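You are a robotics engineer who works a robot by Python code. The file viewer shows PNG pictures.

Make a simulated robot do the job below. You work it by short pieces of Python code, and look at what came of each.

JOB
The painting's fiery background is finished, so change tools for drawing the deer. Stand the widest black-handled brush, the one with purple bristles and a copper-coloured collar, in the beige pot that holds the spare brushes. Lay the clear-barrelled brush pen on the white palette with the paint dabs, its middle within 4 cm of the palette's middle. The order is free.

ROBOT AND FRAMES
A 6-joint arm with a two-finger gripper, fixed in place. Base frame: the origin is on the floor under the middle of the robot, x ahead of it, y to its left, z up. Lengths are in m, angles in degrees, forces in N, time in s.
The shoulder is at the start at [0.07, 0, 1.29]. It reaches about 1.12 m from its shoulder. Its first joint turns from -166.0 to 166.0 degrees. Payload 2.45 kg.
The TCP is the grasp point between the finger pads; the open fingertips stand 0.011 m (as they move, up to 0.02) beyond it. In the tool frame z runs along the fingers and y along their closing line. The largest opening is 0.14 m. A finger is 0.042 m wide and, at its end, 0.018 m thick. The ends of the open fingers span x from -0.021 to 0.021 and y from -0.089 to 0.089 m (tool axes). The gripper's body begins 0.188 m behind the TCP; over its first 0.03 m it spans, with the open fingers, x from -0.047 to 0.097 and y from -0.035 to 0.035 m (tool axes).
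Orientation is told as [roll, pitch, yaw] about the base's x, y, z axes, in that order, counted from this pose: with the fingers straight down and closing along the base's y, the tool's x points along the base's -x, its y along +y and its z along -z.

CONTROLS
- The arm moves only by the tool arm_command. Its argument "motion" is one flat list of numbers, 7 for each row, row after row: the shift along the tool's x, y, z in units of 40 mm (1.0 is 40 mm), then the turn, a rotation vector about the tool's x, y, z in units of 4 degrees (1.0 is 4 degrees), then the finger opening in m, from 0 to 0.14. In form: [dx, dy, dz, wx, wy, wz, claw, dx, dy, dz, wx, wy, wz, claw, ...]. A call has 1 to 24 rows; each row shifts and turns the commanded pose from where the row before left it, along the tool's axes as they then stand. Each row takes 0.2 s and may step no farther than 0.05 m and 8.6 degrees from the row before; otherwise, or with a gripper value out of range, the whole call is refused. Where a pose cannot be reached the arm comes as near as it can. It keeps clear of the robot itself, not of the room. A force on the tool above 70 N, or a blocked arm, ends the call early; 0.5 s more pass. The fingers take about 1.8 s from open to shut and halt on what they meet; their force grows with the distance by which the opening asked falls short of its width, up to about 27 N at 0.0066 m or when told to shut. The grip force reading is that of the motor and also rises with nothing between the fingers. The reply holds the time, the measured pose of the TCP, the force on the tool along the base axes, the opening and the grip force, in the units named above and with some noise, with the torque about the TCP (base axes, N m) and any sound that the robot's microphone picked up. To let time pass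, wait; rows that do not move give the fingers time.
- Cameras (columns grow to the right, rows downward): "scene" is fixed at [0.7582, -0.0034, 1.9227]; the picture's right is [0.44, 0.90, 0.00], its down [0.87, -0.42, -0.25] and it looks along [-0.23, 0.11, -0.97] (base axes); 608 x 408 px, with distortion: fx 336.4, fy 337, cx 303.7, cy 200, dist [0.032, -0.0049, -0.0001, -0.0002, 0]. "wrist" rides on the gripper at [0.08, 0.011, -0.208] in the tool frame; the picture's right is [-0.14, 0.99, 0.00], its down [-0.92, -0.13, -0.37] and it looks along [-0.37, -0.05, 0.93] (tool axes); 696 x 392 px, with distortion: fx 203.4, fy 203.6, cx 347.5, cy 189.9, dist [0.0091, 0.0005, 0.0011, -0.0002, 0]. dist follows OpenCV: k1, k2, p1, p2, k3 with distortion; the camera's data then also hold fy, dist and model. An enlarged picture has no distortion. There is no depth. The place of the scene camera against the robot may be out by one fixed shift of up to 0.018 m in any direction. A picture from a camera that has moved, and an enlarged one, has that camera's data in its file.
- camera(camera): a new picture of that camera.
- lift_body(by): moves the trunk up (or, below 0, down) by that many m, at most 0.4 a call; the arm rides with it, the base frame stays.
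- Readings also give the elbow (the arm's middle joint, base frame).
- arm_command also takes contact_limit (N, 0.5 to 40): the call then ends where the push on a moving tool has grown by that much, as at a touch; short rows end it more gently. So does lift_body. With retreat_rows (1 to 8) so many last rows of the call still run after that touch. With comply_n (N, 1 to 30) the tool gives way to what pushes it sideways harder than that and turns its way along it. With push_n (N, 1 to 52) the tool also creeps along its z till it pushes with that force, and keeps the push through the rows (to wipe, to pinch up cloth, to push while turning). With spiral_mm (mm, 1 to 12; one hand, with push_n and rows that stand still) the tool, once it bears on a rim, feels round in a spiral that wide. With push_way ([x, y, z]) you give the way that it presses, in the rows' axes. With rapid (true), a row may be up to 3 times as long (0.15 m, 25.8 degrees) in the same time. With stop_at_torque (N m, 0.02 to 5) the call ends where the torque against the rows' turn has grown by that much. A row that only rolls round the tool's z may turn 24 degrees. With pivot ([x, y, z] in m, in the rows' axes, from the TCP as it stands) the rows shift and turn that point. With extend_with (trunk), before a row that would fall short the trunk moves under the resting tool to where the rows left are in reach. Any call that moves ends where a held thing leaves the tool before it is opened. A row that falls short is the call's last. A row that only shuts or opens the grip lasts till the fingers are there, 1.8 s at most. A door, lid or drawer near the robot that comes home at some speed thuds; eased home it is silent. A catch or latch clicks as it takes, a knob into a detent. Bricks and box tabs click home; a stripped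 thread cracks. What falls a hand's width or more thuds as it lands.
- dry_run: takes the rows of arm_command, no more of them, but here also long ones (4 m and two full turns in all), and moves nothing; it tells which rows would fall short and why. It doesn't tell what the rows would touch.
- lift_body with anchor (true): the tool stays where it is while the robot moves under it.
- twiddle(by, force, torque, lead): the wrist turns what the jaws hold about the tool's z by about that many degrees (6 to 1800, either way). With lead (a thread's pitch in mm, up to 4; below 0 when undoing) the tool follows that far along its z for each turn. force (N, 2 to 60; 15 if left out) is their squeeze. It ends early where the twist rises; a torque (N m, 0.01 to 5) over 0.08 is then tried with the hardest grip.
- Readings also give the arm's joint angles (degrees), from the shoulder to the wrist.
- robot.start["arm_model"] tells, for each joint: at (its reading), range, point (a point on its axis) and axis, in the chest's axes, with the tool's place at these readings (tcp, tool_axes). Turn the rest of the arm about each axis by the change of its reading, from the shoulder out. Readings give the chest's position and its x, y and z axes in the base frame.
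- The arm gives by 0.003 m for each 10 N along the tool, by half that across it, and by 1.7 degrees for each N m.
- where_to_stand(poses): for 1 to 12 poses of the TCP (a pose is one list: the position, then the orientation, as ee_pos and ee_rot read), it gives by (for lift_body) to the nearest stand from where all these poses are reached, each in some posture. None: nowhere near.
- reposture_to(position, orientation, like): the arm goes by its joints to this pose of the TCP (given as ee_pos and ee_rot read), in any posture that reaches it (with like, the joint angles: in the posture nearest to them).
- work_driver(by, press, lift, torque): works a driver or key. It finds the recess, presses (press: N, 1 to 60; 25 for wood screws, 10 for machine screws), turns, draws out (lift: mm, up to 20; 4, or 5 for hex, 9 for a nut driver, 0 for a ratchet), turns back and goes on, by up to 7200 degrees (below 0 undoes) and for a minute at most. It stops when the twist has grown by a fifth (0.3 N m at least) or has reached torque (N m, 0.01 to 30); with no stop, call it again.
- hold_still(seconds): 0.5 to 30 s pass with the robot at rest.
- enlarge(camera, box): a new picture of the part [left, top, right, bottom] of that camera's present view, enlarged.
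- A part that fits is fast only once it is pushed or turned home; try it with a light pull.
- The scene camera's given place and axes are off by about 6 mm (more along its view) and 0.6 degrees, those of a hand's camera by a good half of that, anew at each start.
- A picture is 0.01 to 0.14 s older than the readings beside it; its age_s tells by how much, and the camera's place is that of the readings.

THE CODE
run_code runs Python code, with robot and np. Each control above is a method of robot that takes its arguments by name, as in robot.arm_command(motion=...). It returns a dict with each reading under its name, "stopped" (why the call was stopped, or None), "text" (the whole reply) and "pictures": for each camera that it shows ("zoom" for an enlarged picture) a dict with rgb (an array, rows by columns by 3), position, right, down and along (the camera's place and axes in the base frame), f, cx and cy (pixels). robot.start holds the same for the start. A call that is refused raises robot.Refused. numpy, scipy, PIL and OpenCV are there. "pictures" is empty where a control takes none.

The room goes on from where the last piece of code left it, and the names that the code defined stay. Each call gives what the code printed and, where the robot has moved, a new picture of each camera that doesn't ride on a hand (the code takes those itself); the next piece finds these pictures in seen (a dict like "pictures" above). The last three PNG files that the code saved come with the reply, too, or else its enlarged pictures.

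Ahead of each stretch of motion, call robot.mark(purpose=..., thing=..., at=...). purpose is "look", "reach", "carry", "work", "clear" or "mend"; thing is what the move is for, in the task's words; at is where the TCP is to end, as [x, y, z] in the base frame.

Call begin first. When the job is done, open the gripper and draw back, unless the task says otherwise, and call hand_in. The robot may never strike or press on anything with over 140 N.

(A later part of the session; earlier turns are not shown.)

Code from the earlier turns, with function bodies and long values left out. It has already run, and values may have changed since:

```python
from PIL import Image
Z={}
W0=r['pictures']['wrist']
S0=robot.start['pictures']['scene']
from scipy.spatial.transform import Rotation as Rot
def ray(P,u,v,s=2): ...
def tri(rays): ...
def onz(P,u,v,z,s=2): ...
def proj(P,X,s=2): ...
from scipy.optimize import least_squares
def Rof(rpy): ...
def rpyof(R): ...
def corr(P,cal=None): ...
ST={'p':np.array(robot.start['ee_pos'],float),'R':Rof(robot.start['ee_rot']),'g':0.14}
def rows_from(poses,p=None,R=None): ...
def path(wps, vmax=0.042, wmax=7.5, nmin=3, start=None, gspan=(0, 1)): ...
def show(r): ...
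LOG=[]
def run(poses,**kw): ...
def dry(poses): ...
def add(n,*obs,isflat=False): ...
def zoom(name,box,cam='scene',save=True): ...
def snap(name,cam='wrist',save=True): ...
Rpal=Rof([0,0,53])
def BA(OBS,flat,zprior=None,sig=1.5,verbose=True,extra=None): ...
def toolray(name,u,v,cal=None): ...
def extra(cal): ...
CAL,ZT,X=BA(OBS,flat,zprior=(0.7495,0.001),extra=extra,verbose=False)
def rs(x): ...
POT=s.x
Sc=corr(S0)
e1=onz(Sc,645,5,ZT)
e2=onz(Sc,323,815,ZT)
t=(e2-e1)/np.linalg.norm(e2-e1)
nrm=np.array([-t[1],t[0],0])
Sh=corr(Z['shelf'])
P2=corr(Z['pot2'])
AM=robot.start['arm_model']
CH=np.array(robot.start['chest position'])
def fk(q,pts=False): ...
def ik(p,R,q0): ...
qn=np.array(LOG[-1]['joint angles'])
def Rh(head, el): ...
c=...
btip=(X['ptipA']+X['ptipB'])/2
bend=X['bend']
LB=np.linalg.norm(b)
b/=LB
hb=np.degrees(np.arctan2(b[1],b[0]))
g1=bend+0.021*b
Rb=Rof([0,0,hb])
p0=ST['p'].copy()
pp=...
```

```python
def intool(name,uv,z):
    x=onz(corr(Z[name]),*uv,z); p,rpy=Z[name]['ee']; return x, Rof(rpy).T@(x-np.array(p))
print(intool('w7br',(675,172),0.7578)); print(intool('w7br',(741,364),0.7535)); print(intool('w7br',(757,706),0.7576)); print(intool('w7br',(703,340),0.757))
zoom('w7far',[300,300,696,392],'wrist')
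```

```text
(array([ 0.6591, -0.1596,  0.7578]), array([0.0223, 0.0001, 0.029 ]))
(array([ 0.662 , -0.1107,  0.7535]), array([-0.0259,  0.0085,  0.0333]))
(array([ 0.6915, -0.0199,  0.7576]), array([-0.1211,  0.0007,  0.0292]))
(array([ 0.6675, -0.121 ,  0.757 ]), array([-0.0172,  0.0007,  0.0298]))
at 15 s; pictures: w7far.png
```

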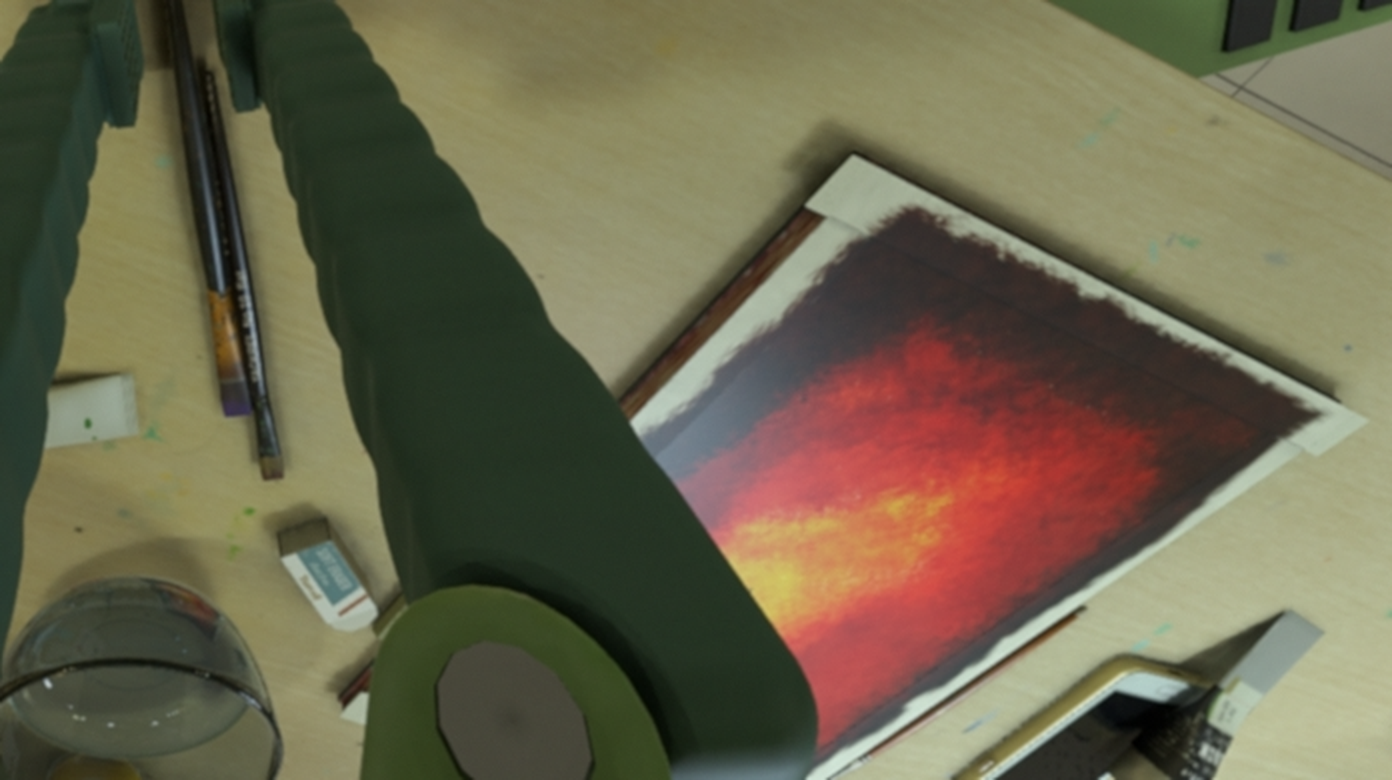

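```python
g1b=g1-0.0015*b+np.array([-0.0005,0,0])
r=run([(np.array([g1b[0],g1b[1],z]),Rb,0.024) for z in (0.781,0.776,0.7725,0.770)],contact_limit=3)
if not r['stopped']:
    r=run([(ST['p'],ST['R'],0.0)])
zoom('w8br',[290,140,410,310],'wrist')
```

```text
{'t': 16.9, 'ee_pos': [0.6633, -0.1391, 0.7701], 'ee_rot': [0.1, 0.0, 76.7], 'ft_force': [0.6, 0.2, 1.3], 'wrist_torque': [0.0, 0.01, 0.07], 'finger_gap': 0.0239, 'grip_force': 0.0, 'joint angles': [13.2, 67.3, 0.0, 85.6, 0.0, 27.2, -90.0], 'stopped': "stopped in row 4: the force on the tool changed by as much as was asked; the commanded pose now lies on the row's line, as far along as the tool got"}
["stopped in row 4: the force on the tool changed by as much as was asked; the commanded pose now lies on the row's line, as far along as the tool got"]
at 17 s; pictures: scene, w8br.png
```

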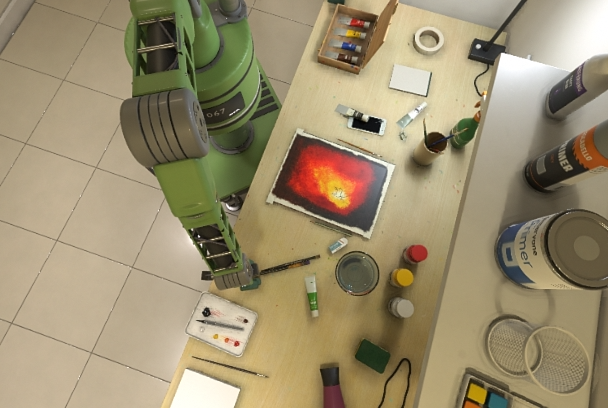

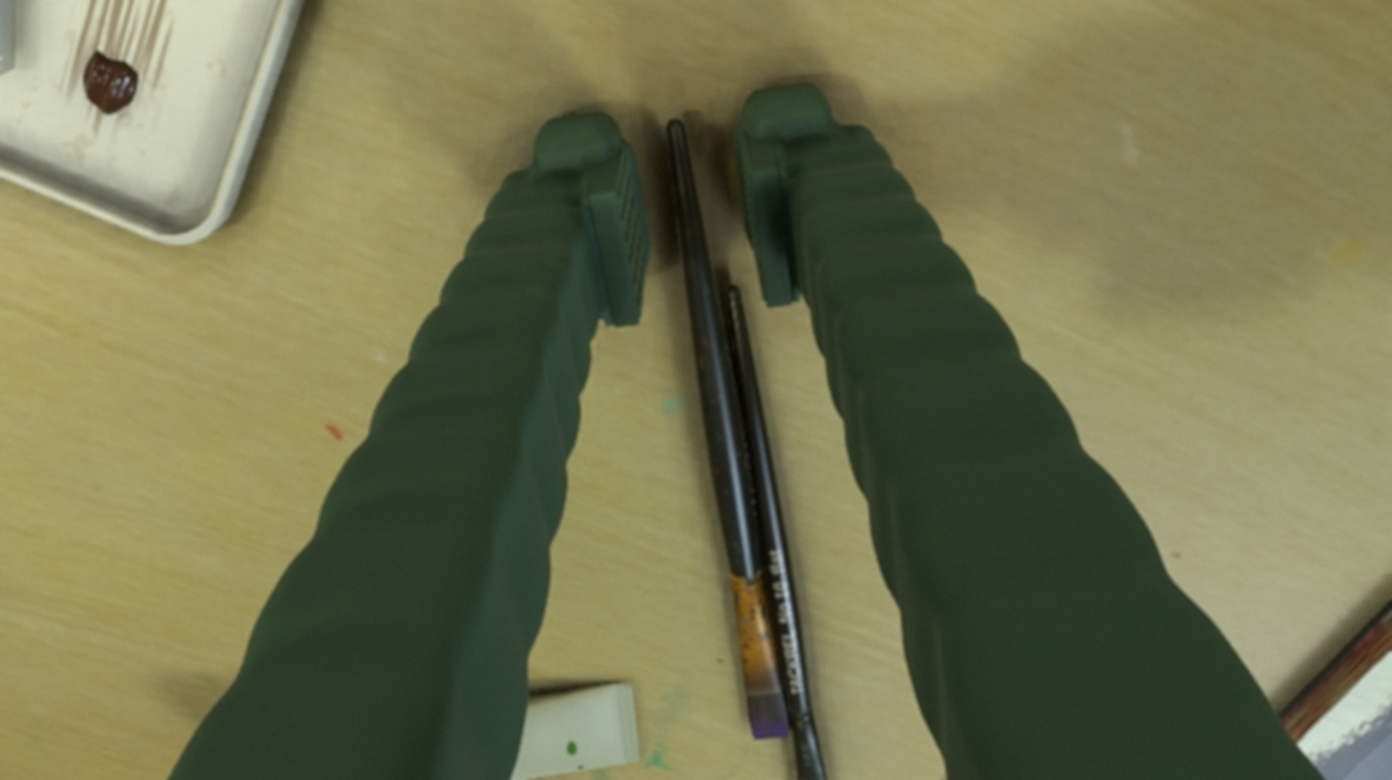

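```python
ST['p']=np.array([g1b[0],g1b[1],0.7701]); ST['R']=Rb
r=run([(ST['p']+[0,0,0.0007],Rb,0.012),(ST['p']+[0,0,0.0007],Rb,0.0)])
zoom('w9br',[290,140,410,310],'wrist')
```

```text
{'t': 18.2, 'ee_pos': [0.6632, -0.1392, 0.7704], 'ee_rot': [0.1, 0.0, 76.7], 'ft_force': [-0.4, -0.1, 0.2], 'wrist_torque': [-0.01, -0.01, -0.02], 'finger_gap': 0.0038, 'grip_force': 24.0, 'joint angles': [13.2, 67.3, 0.0, 85.6, 0.0, 27.3, -90.0], 'stopped': None}
at 18 s; pictures: scene, w9br.png
```

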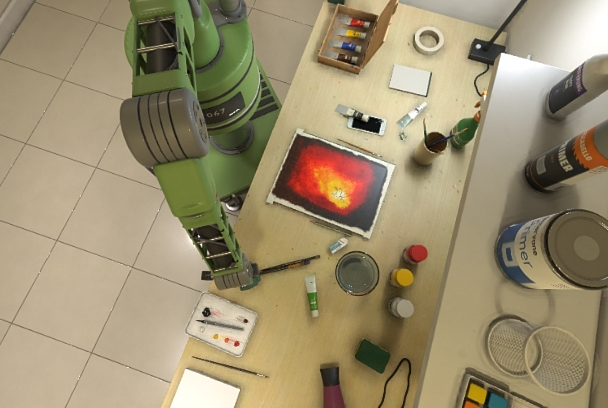

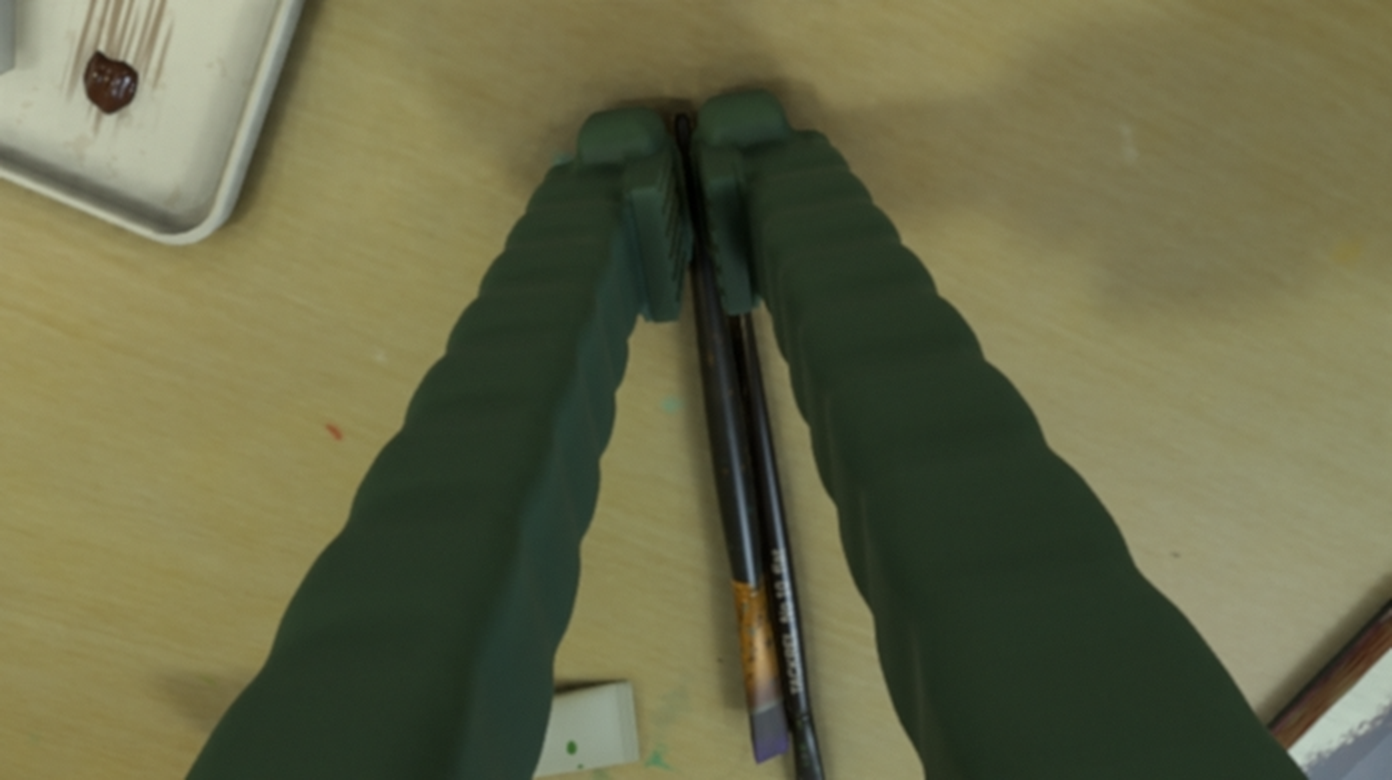

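```python
zoom('s9br',[240,238,330,298])
print(onz(corr(Z['w6far']),961,175,0.754), onz(corr(Z['w6far']),720,552,0.754))
```

```text
[0.5817 0.1194 0.754 ] [0.6911 0.235  0.754 ]
at 18 s; pictures: s9br.png
```

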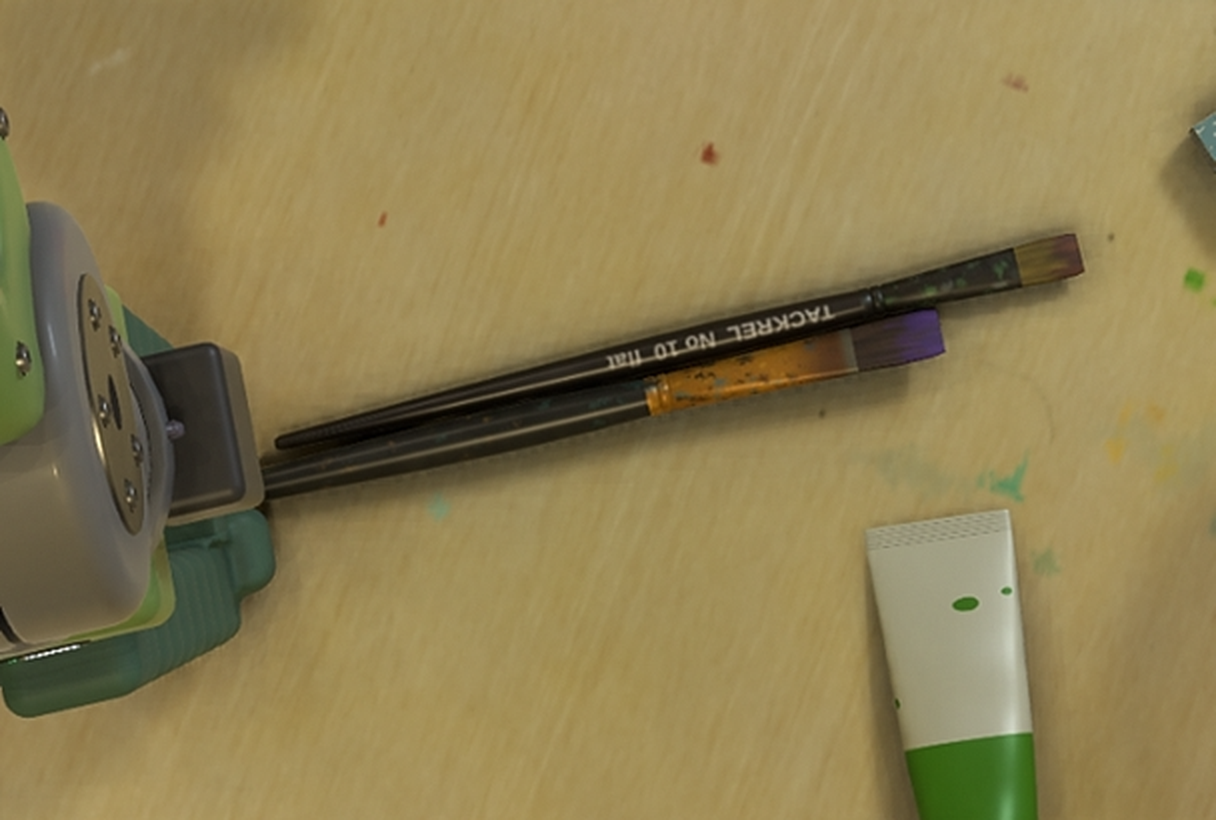

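```python
robot.mark(purpose='carry',thing='widest black-handled brush (clear of its neighbour, for a grip at the collar)',at=[0.60,-0.125,0.771])
p0=ST['p'].copy()
r=run([(p0+[0.001,0,0.004],Rb,0.0),(p0+[0.002,0,0.013],Rb,0.0),(p0+[0.001,0,0.026],Rb,0.0),(p0+[-0.002,0,0.035],Rb,0.0)])
zoom('w10br',[290,140,410,310],'wrist'); zoom('s10br',[240,238,330,298])
```

```text
{'t': 19.2, 'ee_pos': [0.6642, -0.1393, 0.7778], 'ee_rot': [0.2, 0.0, 76.7], 'ft_force': [0.7, 0.4, 0.0], 'wrist_torque': [-0.01, 0.0, 0.06], 'finger_gap': 0.0, 'grip_force': 25.6, 'joint angles': [13.2, 66.5, 0.0, 85.7, 0.0, 28.0, -90.1], 'stopped': 'stopped in row 3: the held thing left the tool; the commanded pose is now the measured one'}
['stopped in row 3: the held thing left the tool; the commanded pose is now the measured one']
at 19 s; pictures: scene, w10br.png, s10br.png
```

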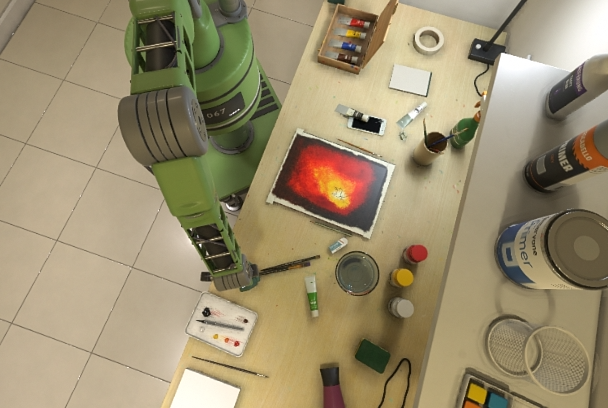

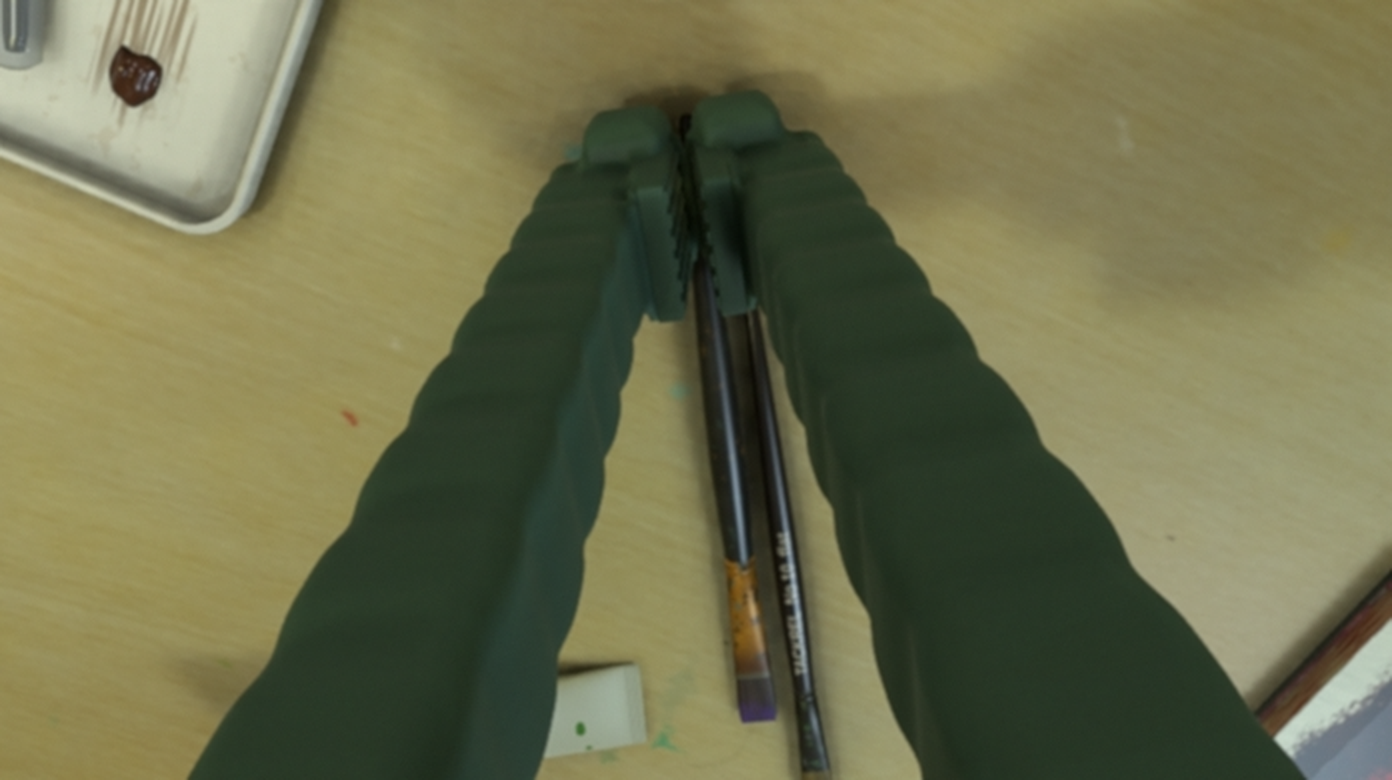

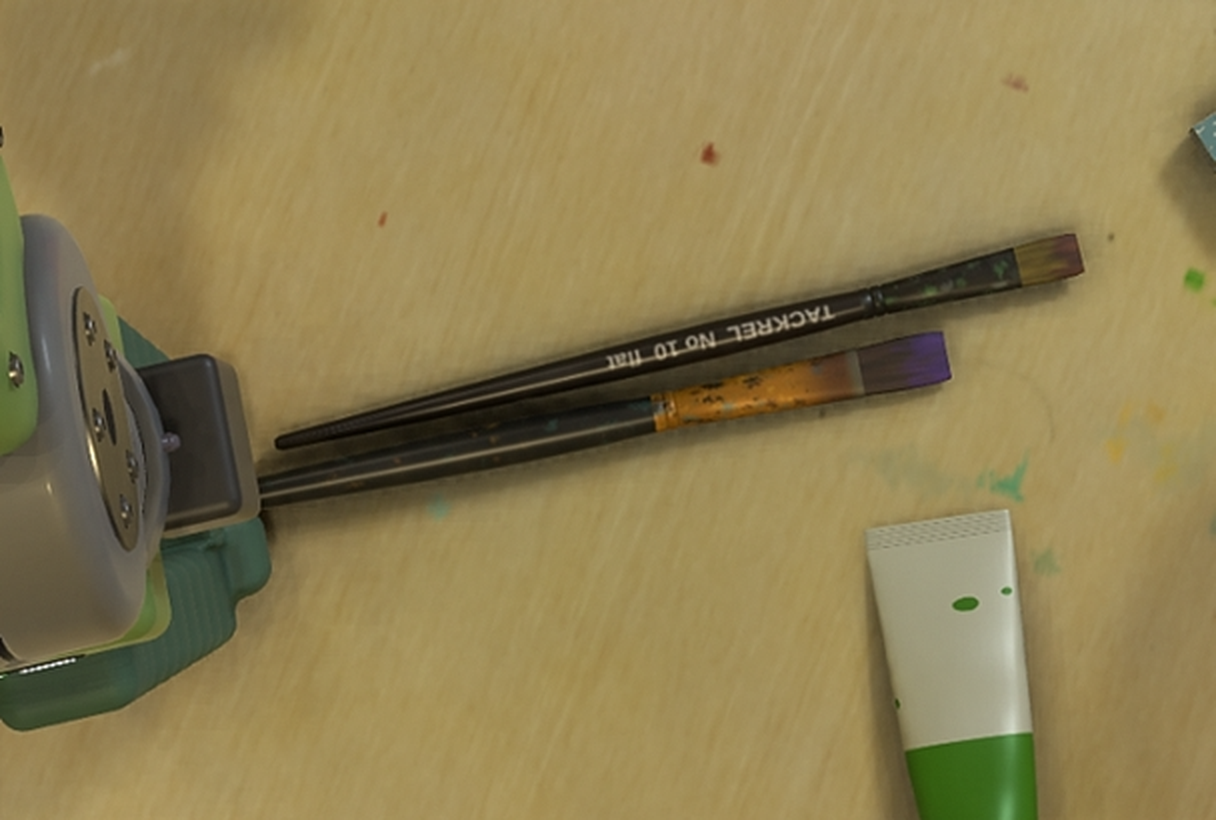

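```python
zoom('w10tip',[315,152,385,217],'wrist')
print(Z['w10tip']['f'])
im=Image.fromarray(Z['fing']['rgb'])
a=im.crop((110,240,220,370)).resize((660,780),Image.LANCZOS); b_=im.crop((400,120,510,250)).resize((660,780),Image.LANCZOS)
o=Image.new('RGB',(1320,780)); o.paste(a,(0,0)); o.paste(b_,(660,0))
from PIL import ImageEnhance
ImageEnhance.Brightness(o).enhance(1.7).save('f2.png')
ImageEnhance.Brightness(Image.open('w10tip.png')).enhance(2.2).save('w10tipb.png')
for nm,u1,u2,z in [('w1pen',(657,500),(710,495),0.757),('w7br',(686,350),(718,346),0.757),('w7br',(722,600),(764,596),0.756),('w7br',(666,185),(686,183),0.758)]:
    print(nm,np.linalg.norm(onz(corr(Z[nm]),*u1,z)-onz(corr(Z[nm]),*u2,z)))
for u,v in [((935,310),(787,752)),((945,352),(756,763))]:
    print(tri([ray(corr(Z['s9br']),*u),ray(corr(Z['w9br']),*v)]))
```

```text
1220.4
w1pen 0.014207991618413315
w7br 0.007317609451563178
w7br 0.010566609742939789
w7br 0.004286241675536186
(array([0.7039, 0.0523, 0.7584]), [np.float64(0.0008722101489149676), np.float64(0.0008722101489145199)])
(array([0.7142, 0.0498, 0.7612]), [np.float64(0.0007283377678370239), np.float64(0.0007283377678371515)])
at 19 s; pictures: w10tip.png, f2.png, w10tipb.png
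```

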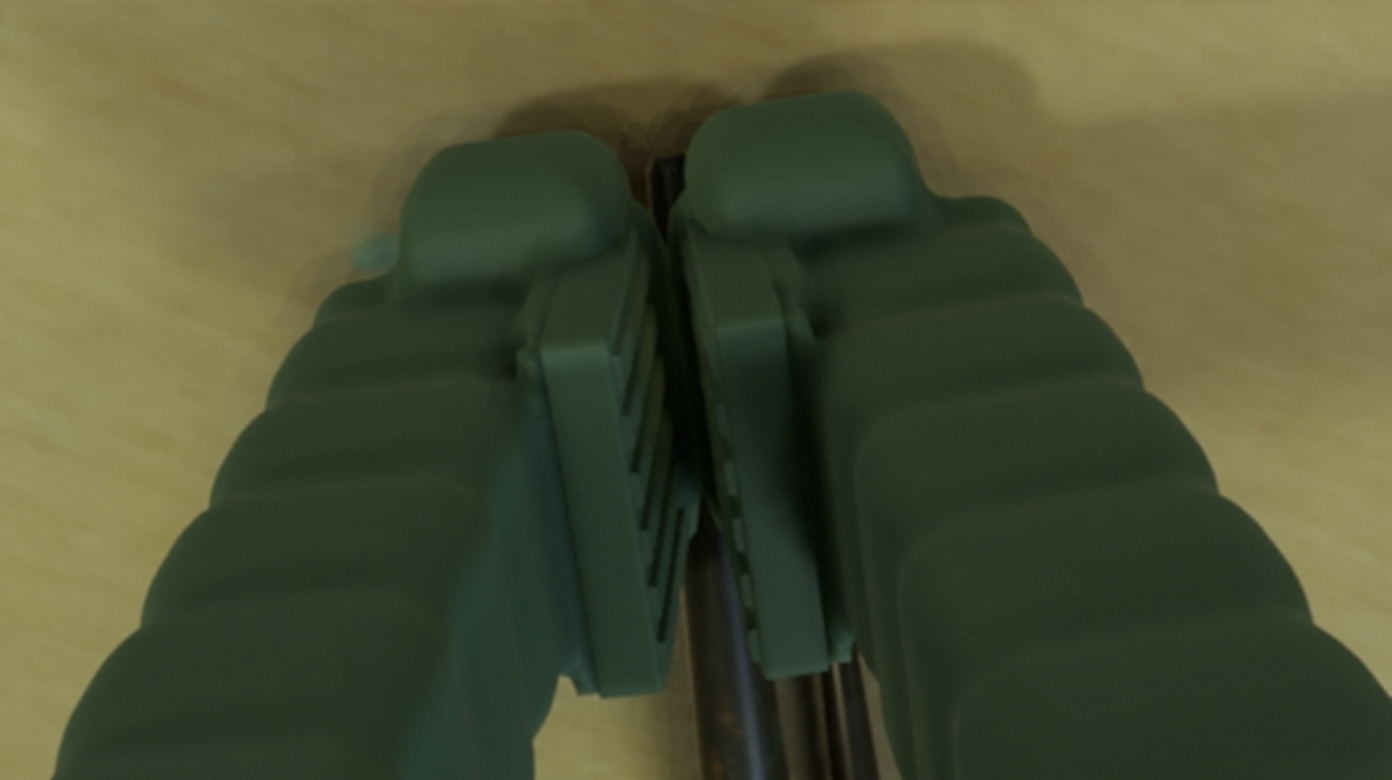

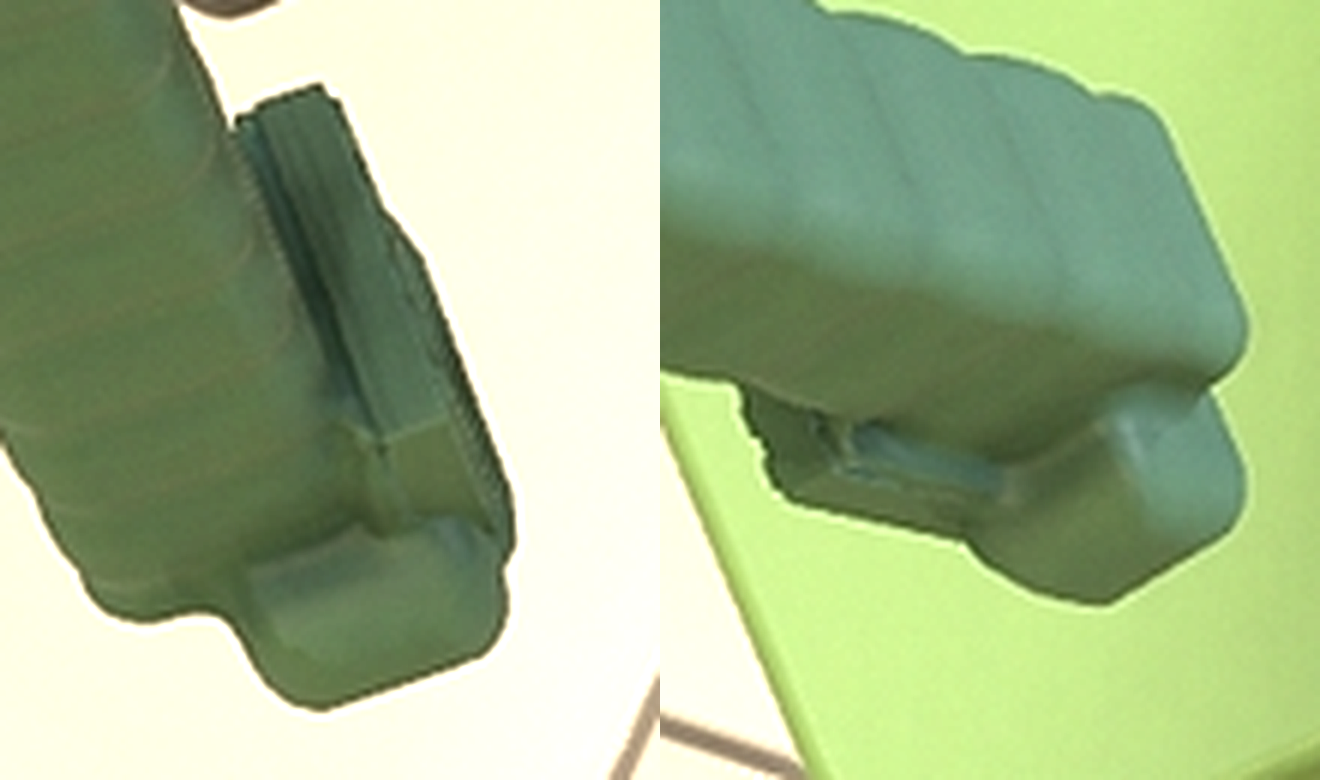

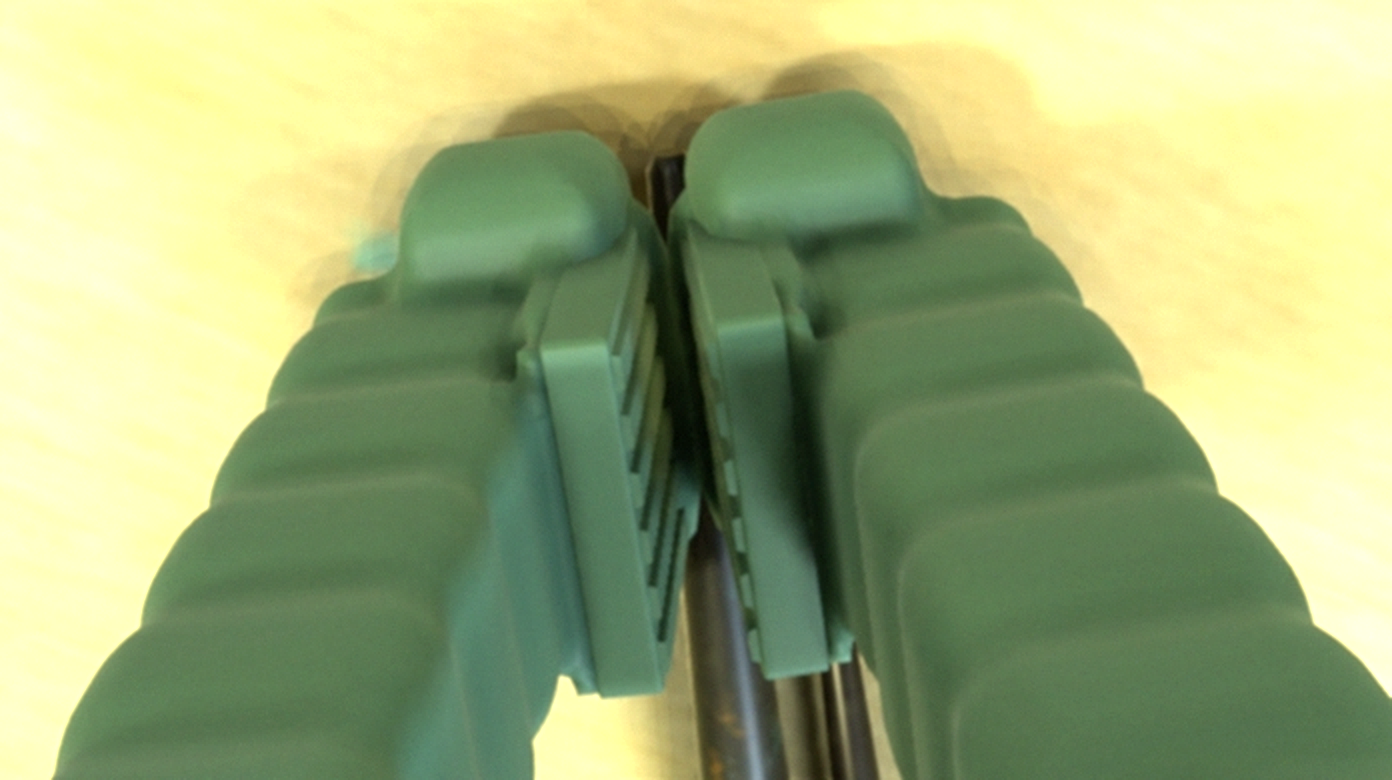

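```python
def sym(nm,u1,u2):
    o,d1=toolray(nm,*u1); o,d2=toolray(nm,*u2)
    t=-2*o[0]/(d1[0]/d1[2]+d2[0]/d2[2]); return o+d1*t/d1[2], o+d2*t/d2[2]
for u1,u2 in [((607,347),(662,692)),((540,350),(600,696)),((718,328),(765,679)),((783,320),(828,670)),((668,250),(700,490)),((640,205),(697,535)),((637,228),(690,540))]:
    print(u1,u2,sym('w10tip',u1,u2))
for u in [(530,134),(800,95),(530,270),(800,235)]:
    o,d=toolray('w10tip',*u); print(u,[np.round(o+d*(z-o[2])/d[2],4).tolist() for z in (0,0.01,0.015,0.02)])
print('pen',np.linalg.norm(onz(corr(Z['w2pen']),667,560,0.757)-onz(corr(Z['w2pen']),739,552,0.757)))
S=corr(Z['s10br']); Wc=corr(Z['w10br'])
for n,u,v in [('tA',(943,331),(776,718)),('tB',(951,378),(742,722)),('fer',(653,414),(739,564))]:
    print(n,tri([ray(S,*u),ray(Wc,*v)]))
print('end',onz(corr(Z['w10tip']),668,155,0.7565))
print('nb',onz(S,276,442,0.7535),onz(S,1080,253,0.755),onz(S,620,361,0.755))
for u in [(300,487),(400,469),(500,447),(560,434),(620,421),(690,406)]: print(u,onz(S,*u,0.756))
```

```text
(607, 347) (662, 692) (array([ 0.0161, -0.0044, -0.0196]), array([-0.0161, -0.0045, -0.0196]))
(540, 350) (600, 696) (array([ 0.0162, -0.01  , -0.0185]), array([-0.0162, -0.01  , -0.0185]))
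(718, 328) (765, 679) (array([ 0.0163,  0.0048, -0.0193]), array([-0.0163,  0.0045, -0.0193]))
(783, 320) (828, 670) (array([ 0.0162,  0.0102, -0.0193]), array([-0.0162,  0.01  , -0.0193]))
(668, 250) (700, 490) (array([0.0126, 0.0003, 0.0156]), array([-0.0126, -0.0001,  0.0156]))
(640, 205) (697, 535) (array([ 0.0174, -0.0016,  0.0155]), array([-0.0174, -0.0011,  0.0155]))
(637, 228) (690, 540) (array([ 0.0162, -0.0021,  0.012 ]), array([-0.0162, -0.0017,  0.012 ]))
(530, 134) [[0.0297, -0.0094, 0.0], [0.0271, -0.0103, 0.01], [0.0259, -0.0108, 0.015], [0.0246, -0.0112, 0.02]]
(800, 95) [[0.0297, 0.0143, 0.0], [0.0272, 0.0146, 0.01], [0.0259, 0.0147, 0.015], [0.0246, 0.0148, 0.02]]
(530, 270) [[0.0174, -0.0115, 0.0], [0.0143, -0.0125, 0.01], [0.0127, -0.013, 0.015], [0.0111, -0.0135, 0.02]]
(800, 235) [[0.0171, 0.0128, 0.0], [0.014, 0.0129, 0.01], [0.0124, 0.013, 0.015], [0.0108, 0.0131, 0.02]]
pen 0.015027657886415514
tA (array([0.7081, 0.0524, 0.7516]), [np.float64(8.756645643664967e-05), np.float64(8.756645643670951e-05)])
tB (array([0.7194, 0.049 , 0.7523]), [np.float64(8.64956175450202e-05), np.float64(8.649561754524577e-05)])
fer (array([ 0.6949, -0.0213,  0.7587]), [np.float64(0.000207303380251112), np.float64(0.0002073033802512999)])
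end [ 0.658  -0.1587  0.7565]
nb [ 0.6599 -0.1082  0.7535] [0.7062 0.0916 0.755 ] [ 0.6796 -0.0232  0.755 ]
(300, 487) [ 0.6726 -0.1071  0.756 ]
(400, 469) [ 0.6795 -0.0832  0.756 ]
(500, 447) [ 0.6856 -0.0588  0.756 ]
(560, 434) [ 0.6892 -0.0441  0.756 ]
(620, 421) [ 0.6929 -0.0295  0.756 ]
(690, 406) [ 0.6972 -0.0123  0.756 ]
at 19 s; pictures: none, as the robot has not moved
```

```python
Rd=Rof([0,0,75.5]); bd=np.array([np.cos(np.radians(75.5)),np.sin(np.radians(75.5)),0]); rt=np.array([bd[1],-bd[0],0])
q0=np.array([0.6638,-0.139,0.7708])
robot.mark(purpose='mend',thing='widest black-handled brush (pinch its handle end again after the slip)',at=[float(x) for x in q0])
r=run([(ST['p'],ST['R'],0.016)])
r=run([(q0+[0,0,0.004],Rd,0.016),(q0+[0,0,0.001],Rd,0.016),(q0,Rd,0.016),(q0,Rd,0.0045)])
zoom('w11tip',[315,152,385,217],'wrist'); zoom('w11br',[290,140,410,310],'wrist')
```

```text
{'t': 20.2, 'ee_pos': [0.6636, -0.1389, 0.7796], 'ee_rot': [0.2, 0.0, 76.7], 'ft_force': [1.1, -0.5, 0.4], 'wrist_torque': [-0.02, -0.03, 0.01], 'finger_gap': 0.016, 'grip_force': 0.1, 'joint angles': [13.2, 66.3, 0.0, 86.0, 0.0, 27.9, -90.1], 'stopped': None}
['mean force: [0.17, -0.02, -0.01]']
{'t': 21.7, 'ee_pos': [0.6638, -0.1385, 0.7716], 'ee_rot': [-0.2, 0.0, 75.8], 'ft_force': [0.7, 0.9, -0.2], 'wrist_torque': [0.0, -0.01, 0.01], 'finger_gap': 0.0041, 'grip_force': 0.4, 'joint angles': [13.2, 67.0, 0.0, 86.2, -0.2, 26.5, -88.8], 'stopped': None}
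at 22 s; pictures: scene, w11tip.png, w11br.png
```

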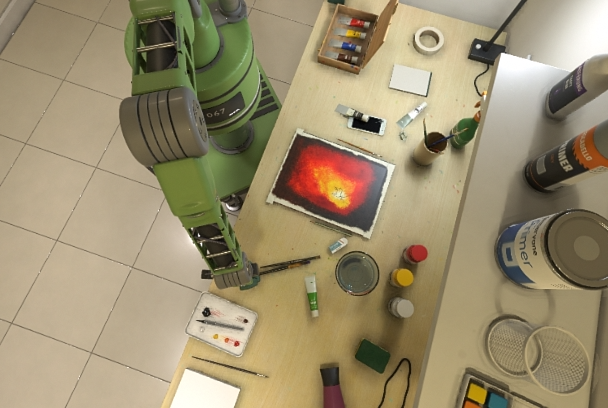

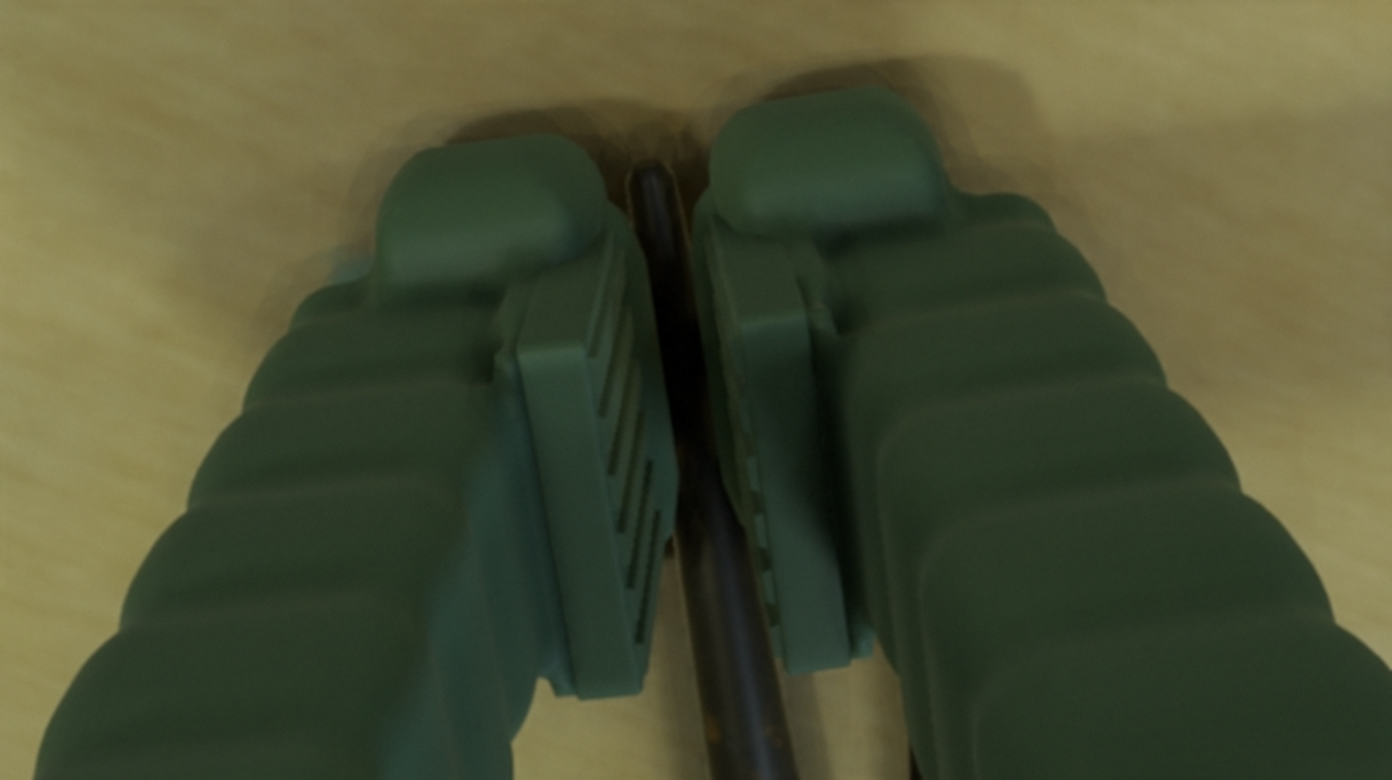

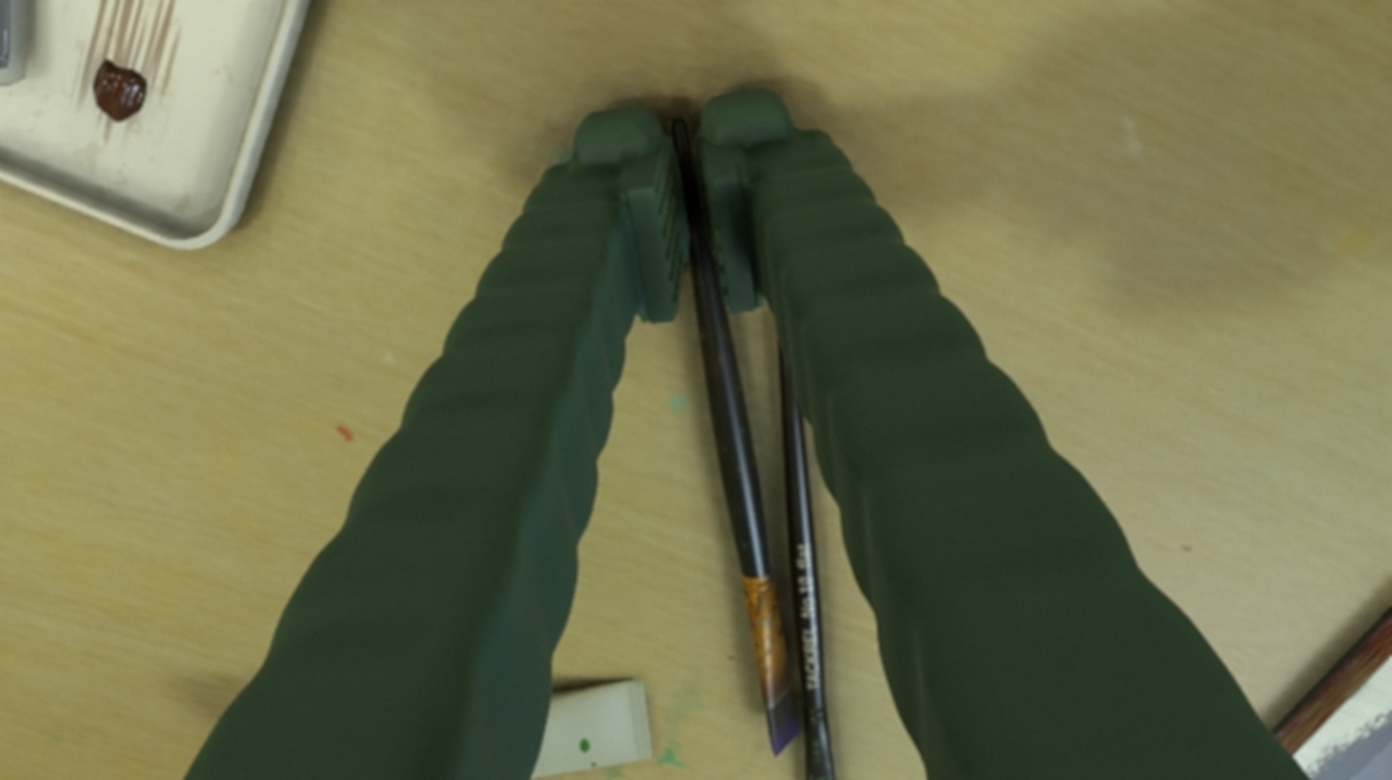

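```python
zoom('s11br',[240,238,330,298])
```

```text
at 22 s; pictures: s11br.png
```

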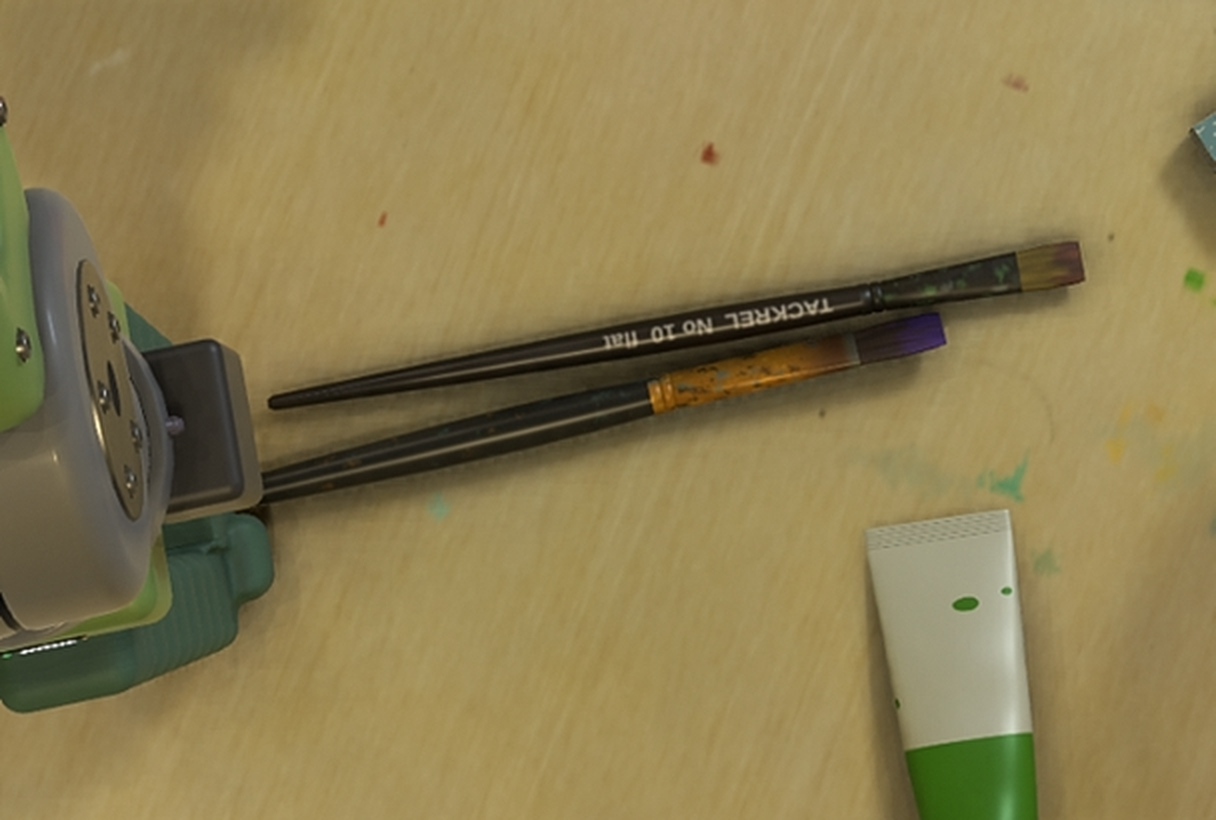

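```python
q1=q0+0.028*rt+[0,0,-0.0007]
robot.mark(purpose='work',thing='widest black-handled brush (slide it clear of its neighbour)',at=[float(x) for x in q1])
r=run([(q0+f*0.028*rt+[0,0,-0.0007],Rd,0.0045) for f in (0.06,0.2,0.38,0.58,0.78,0.93,1.0)])
zoom('w12br',[290,140,410,310],'wrist'); zoom('s12br',[240,238,330,298])
```

```text
{'t': 23.7, 'ee_pos': [0.6919, -0.1462, 0.7726], 'ee_rot': [-0.2, -0.1, 75.8], 'ft_force': [-2.0, 0.6, 2.4], 'wrist_torque': [-0.01, -0.02, 0.03], 'finger_gap': 0.0041, 'grip_force': 1.0, 'joint angles': [13.2, 69.2, 0.0, 79.6, -0.1, 31.0, -88.9], 'stopped': None}
at 24 s; pictures: scene, w12br.png, s12br.png
```

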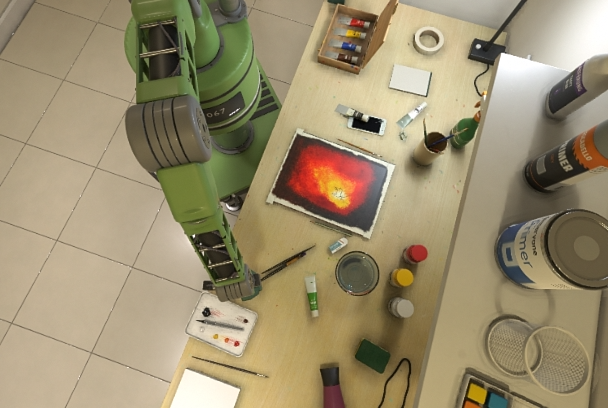

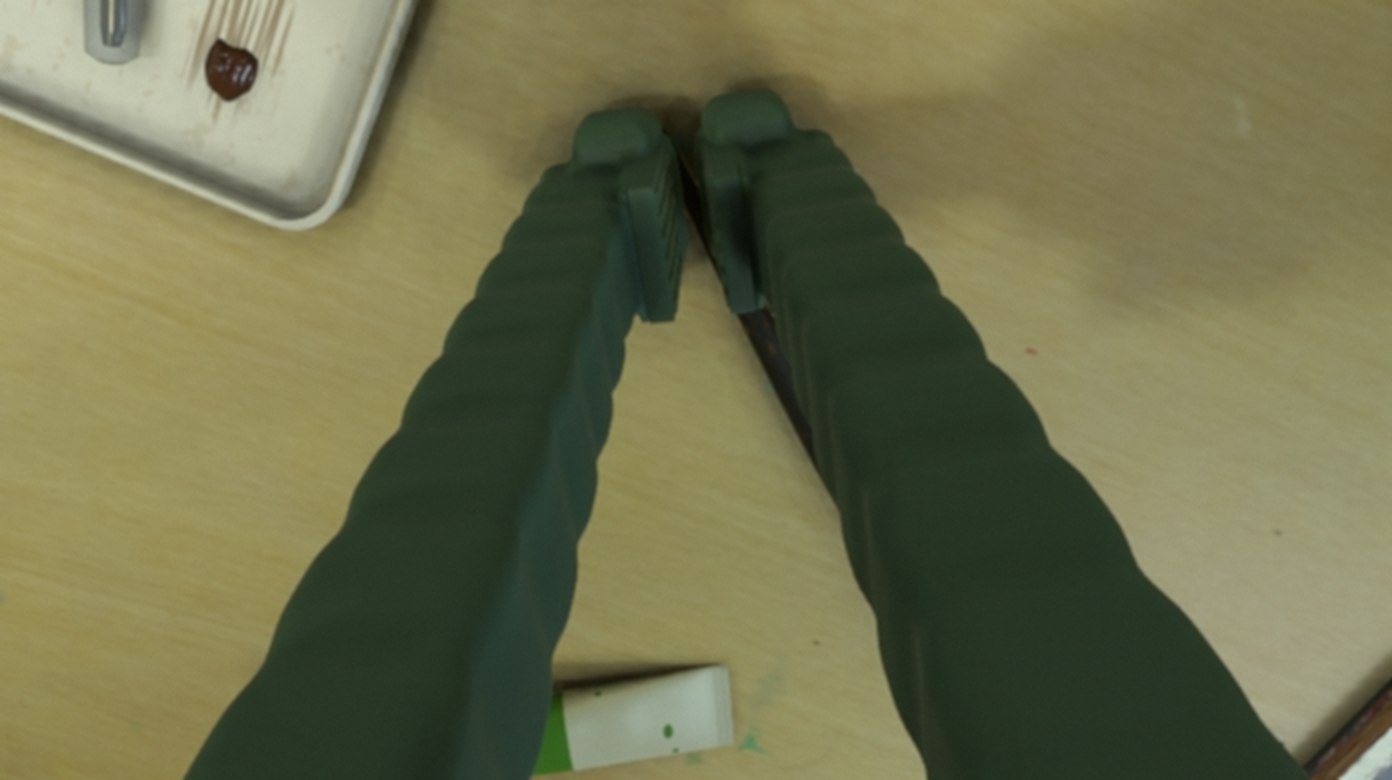

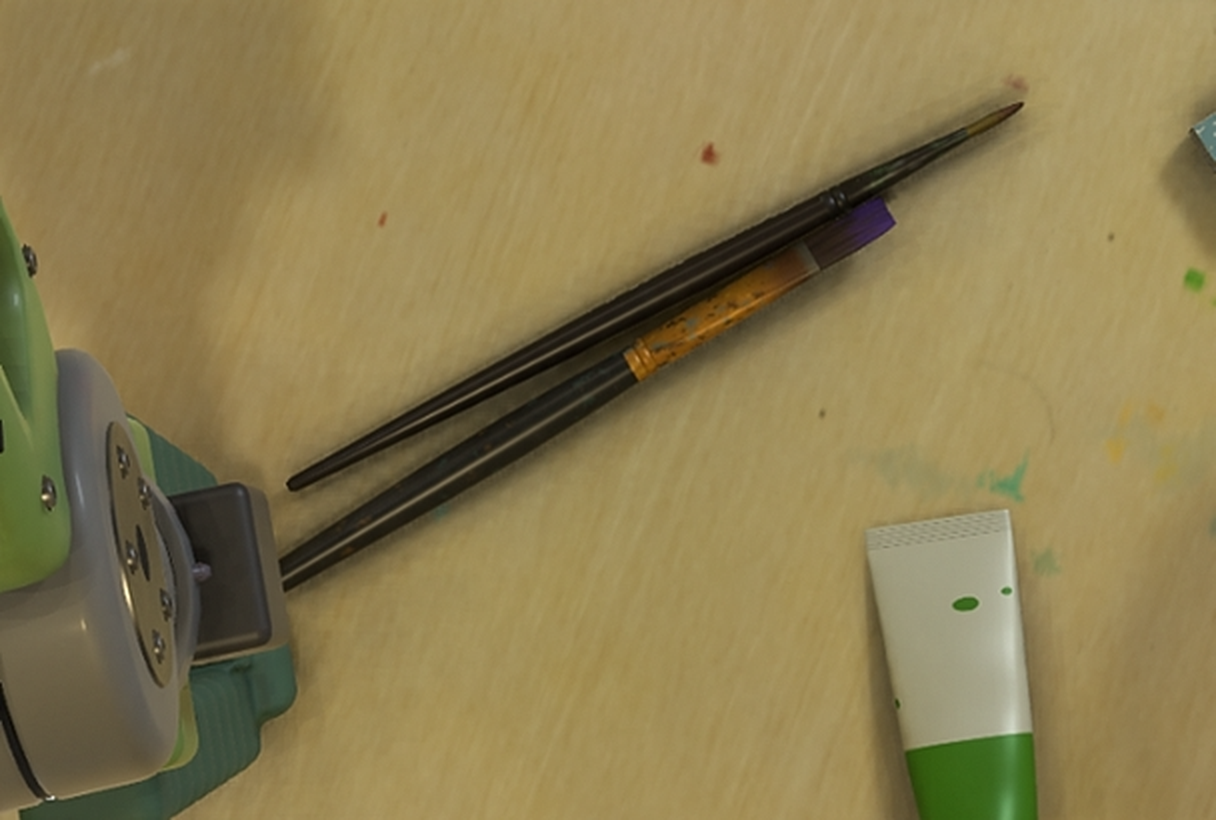

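```python
S=corr(Z['s12br'])
for n,u in [('p0',(290,572)),('p1',(440,478)),('p2',(560,405)),('pfer',(630,366)),('ptip',(889,211)),('n0',(288,486)),('n1',(560,348)),('n2',(700,270)),('ntip',(1022,104))]:
    print(n,onz(S,*u,0.755))
pb=onz(S,560,405,0.755)
Rx=Rof([0,0,3])
p0=ST['p'].copy()
hov=np.array([pb[0]-0.013,pb[1],0.795])
pp=[(p0+[0,0,0.005],Rd,0.0045),(p0+[0,0,0.015],Rd,0.0045)]
pp+=path([(p0+[-0.003,0.02,0.03],Rof([0,0,62]),0.0045),(hov,Rx,0.0045)],start=pp[-1])
print(len(pp)); dry(pp)
robot.mark(purpose='mend',thing='widest black-handled brush (reach to its thick middle, to roll it clear of its neighbour)',at=[float(hov[0]),float(hov[1]),0.781])
r=run(pp)
zoom('w13br',[230,120,470,250],'wrist'); zoom('s13br',[240,228,330,298]); snap('w13')
```

```text
p0 [ 0.6901 -0.1179  0.755 ]
p1 [ 0.6858 -0.0753  0.755 ]
p2 [ 0.6828 -0.0412  0.755 ]
pfer [ 0.6818 -0.0215  0.755 ]
ptip [0.6758 0.0532 0.755 ]
n0 [ 0.671  -0.1098  0.755 ]
n1 [ 0.6702 -0.0352  0.755 ]
n2 [0.6682 0.0043 0.755 ]
ntip [0.6665 0.0952 0.755 ]
13
every row is in reach
{'t': 26.5, 'ee_pos': [0.669, -0.0422, 0.7973], 'ee_rot': [-0.3, -0.3, 3.1], 'ft_force': [0.8, 1.4, -0.5], 'wrist_torque': [-0.01, 0.0, 0.0], 'finger_gap': 0.0041, 'grip_force': 0.1, 'joint angles': [3.9, 63.4, 0.0, 89.6, -0.5, 26.8, -6.6], 'stopped': None}
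at 27 s; pictures: scene, w13br.png, s13br.png, w13.png
```

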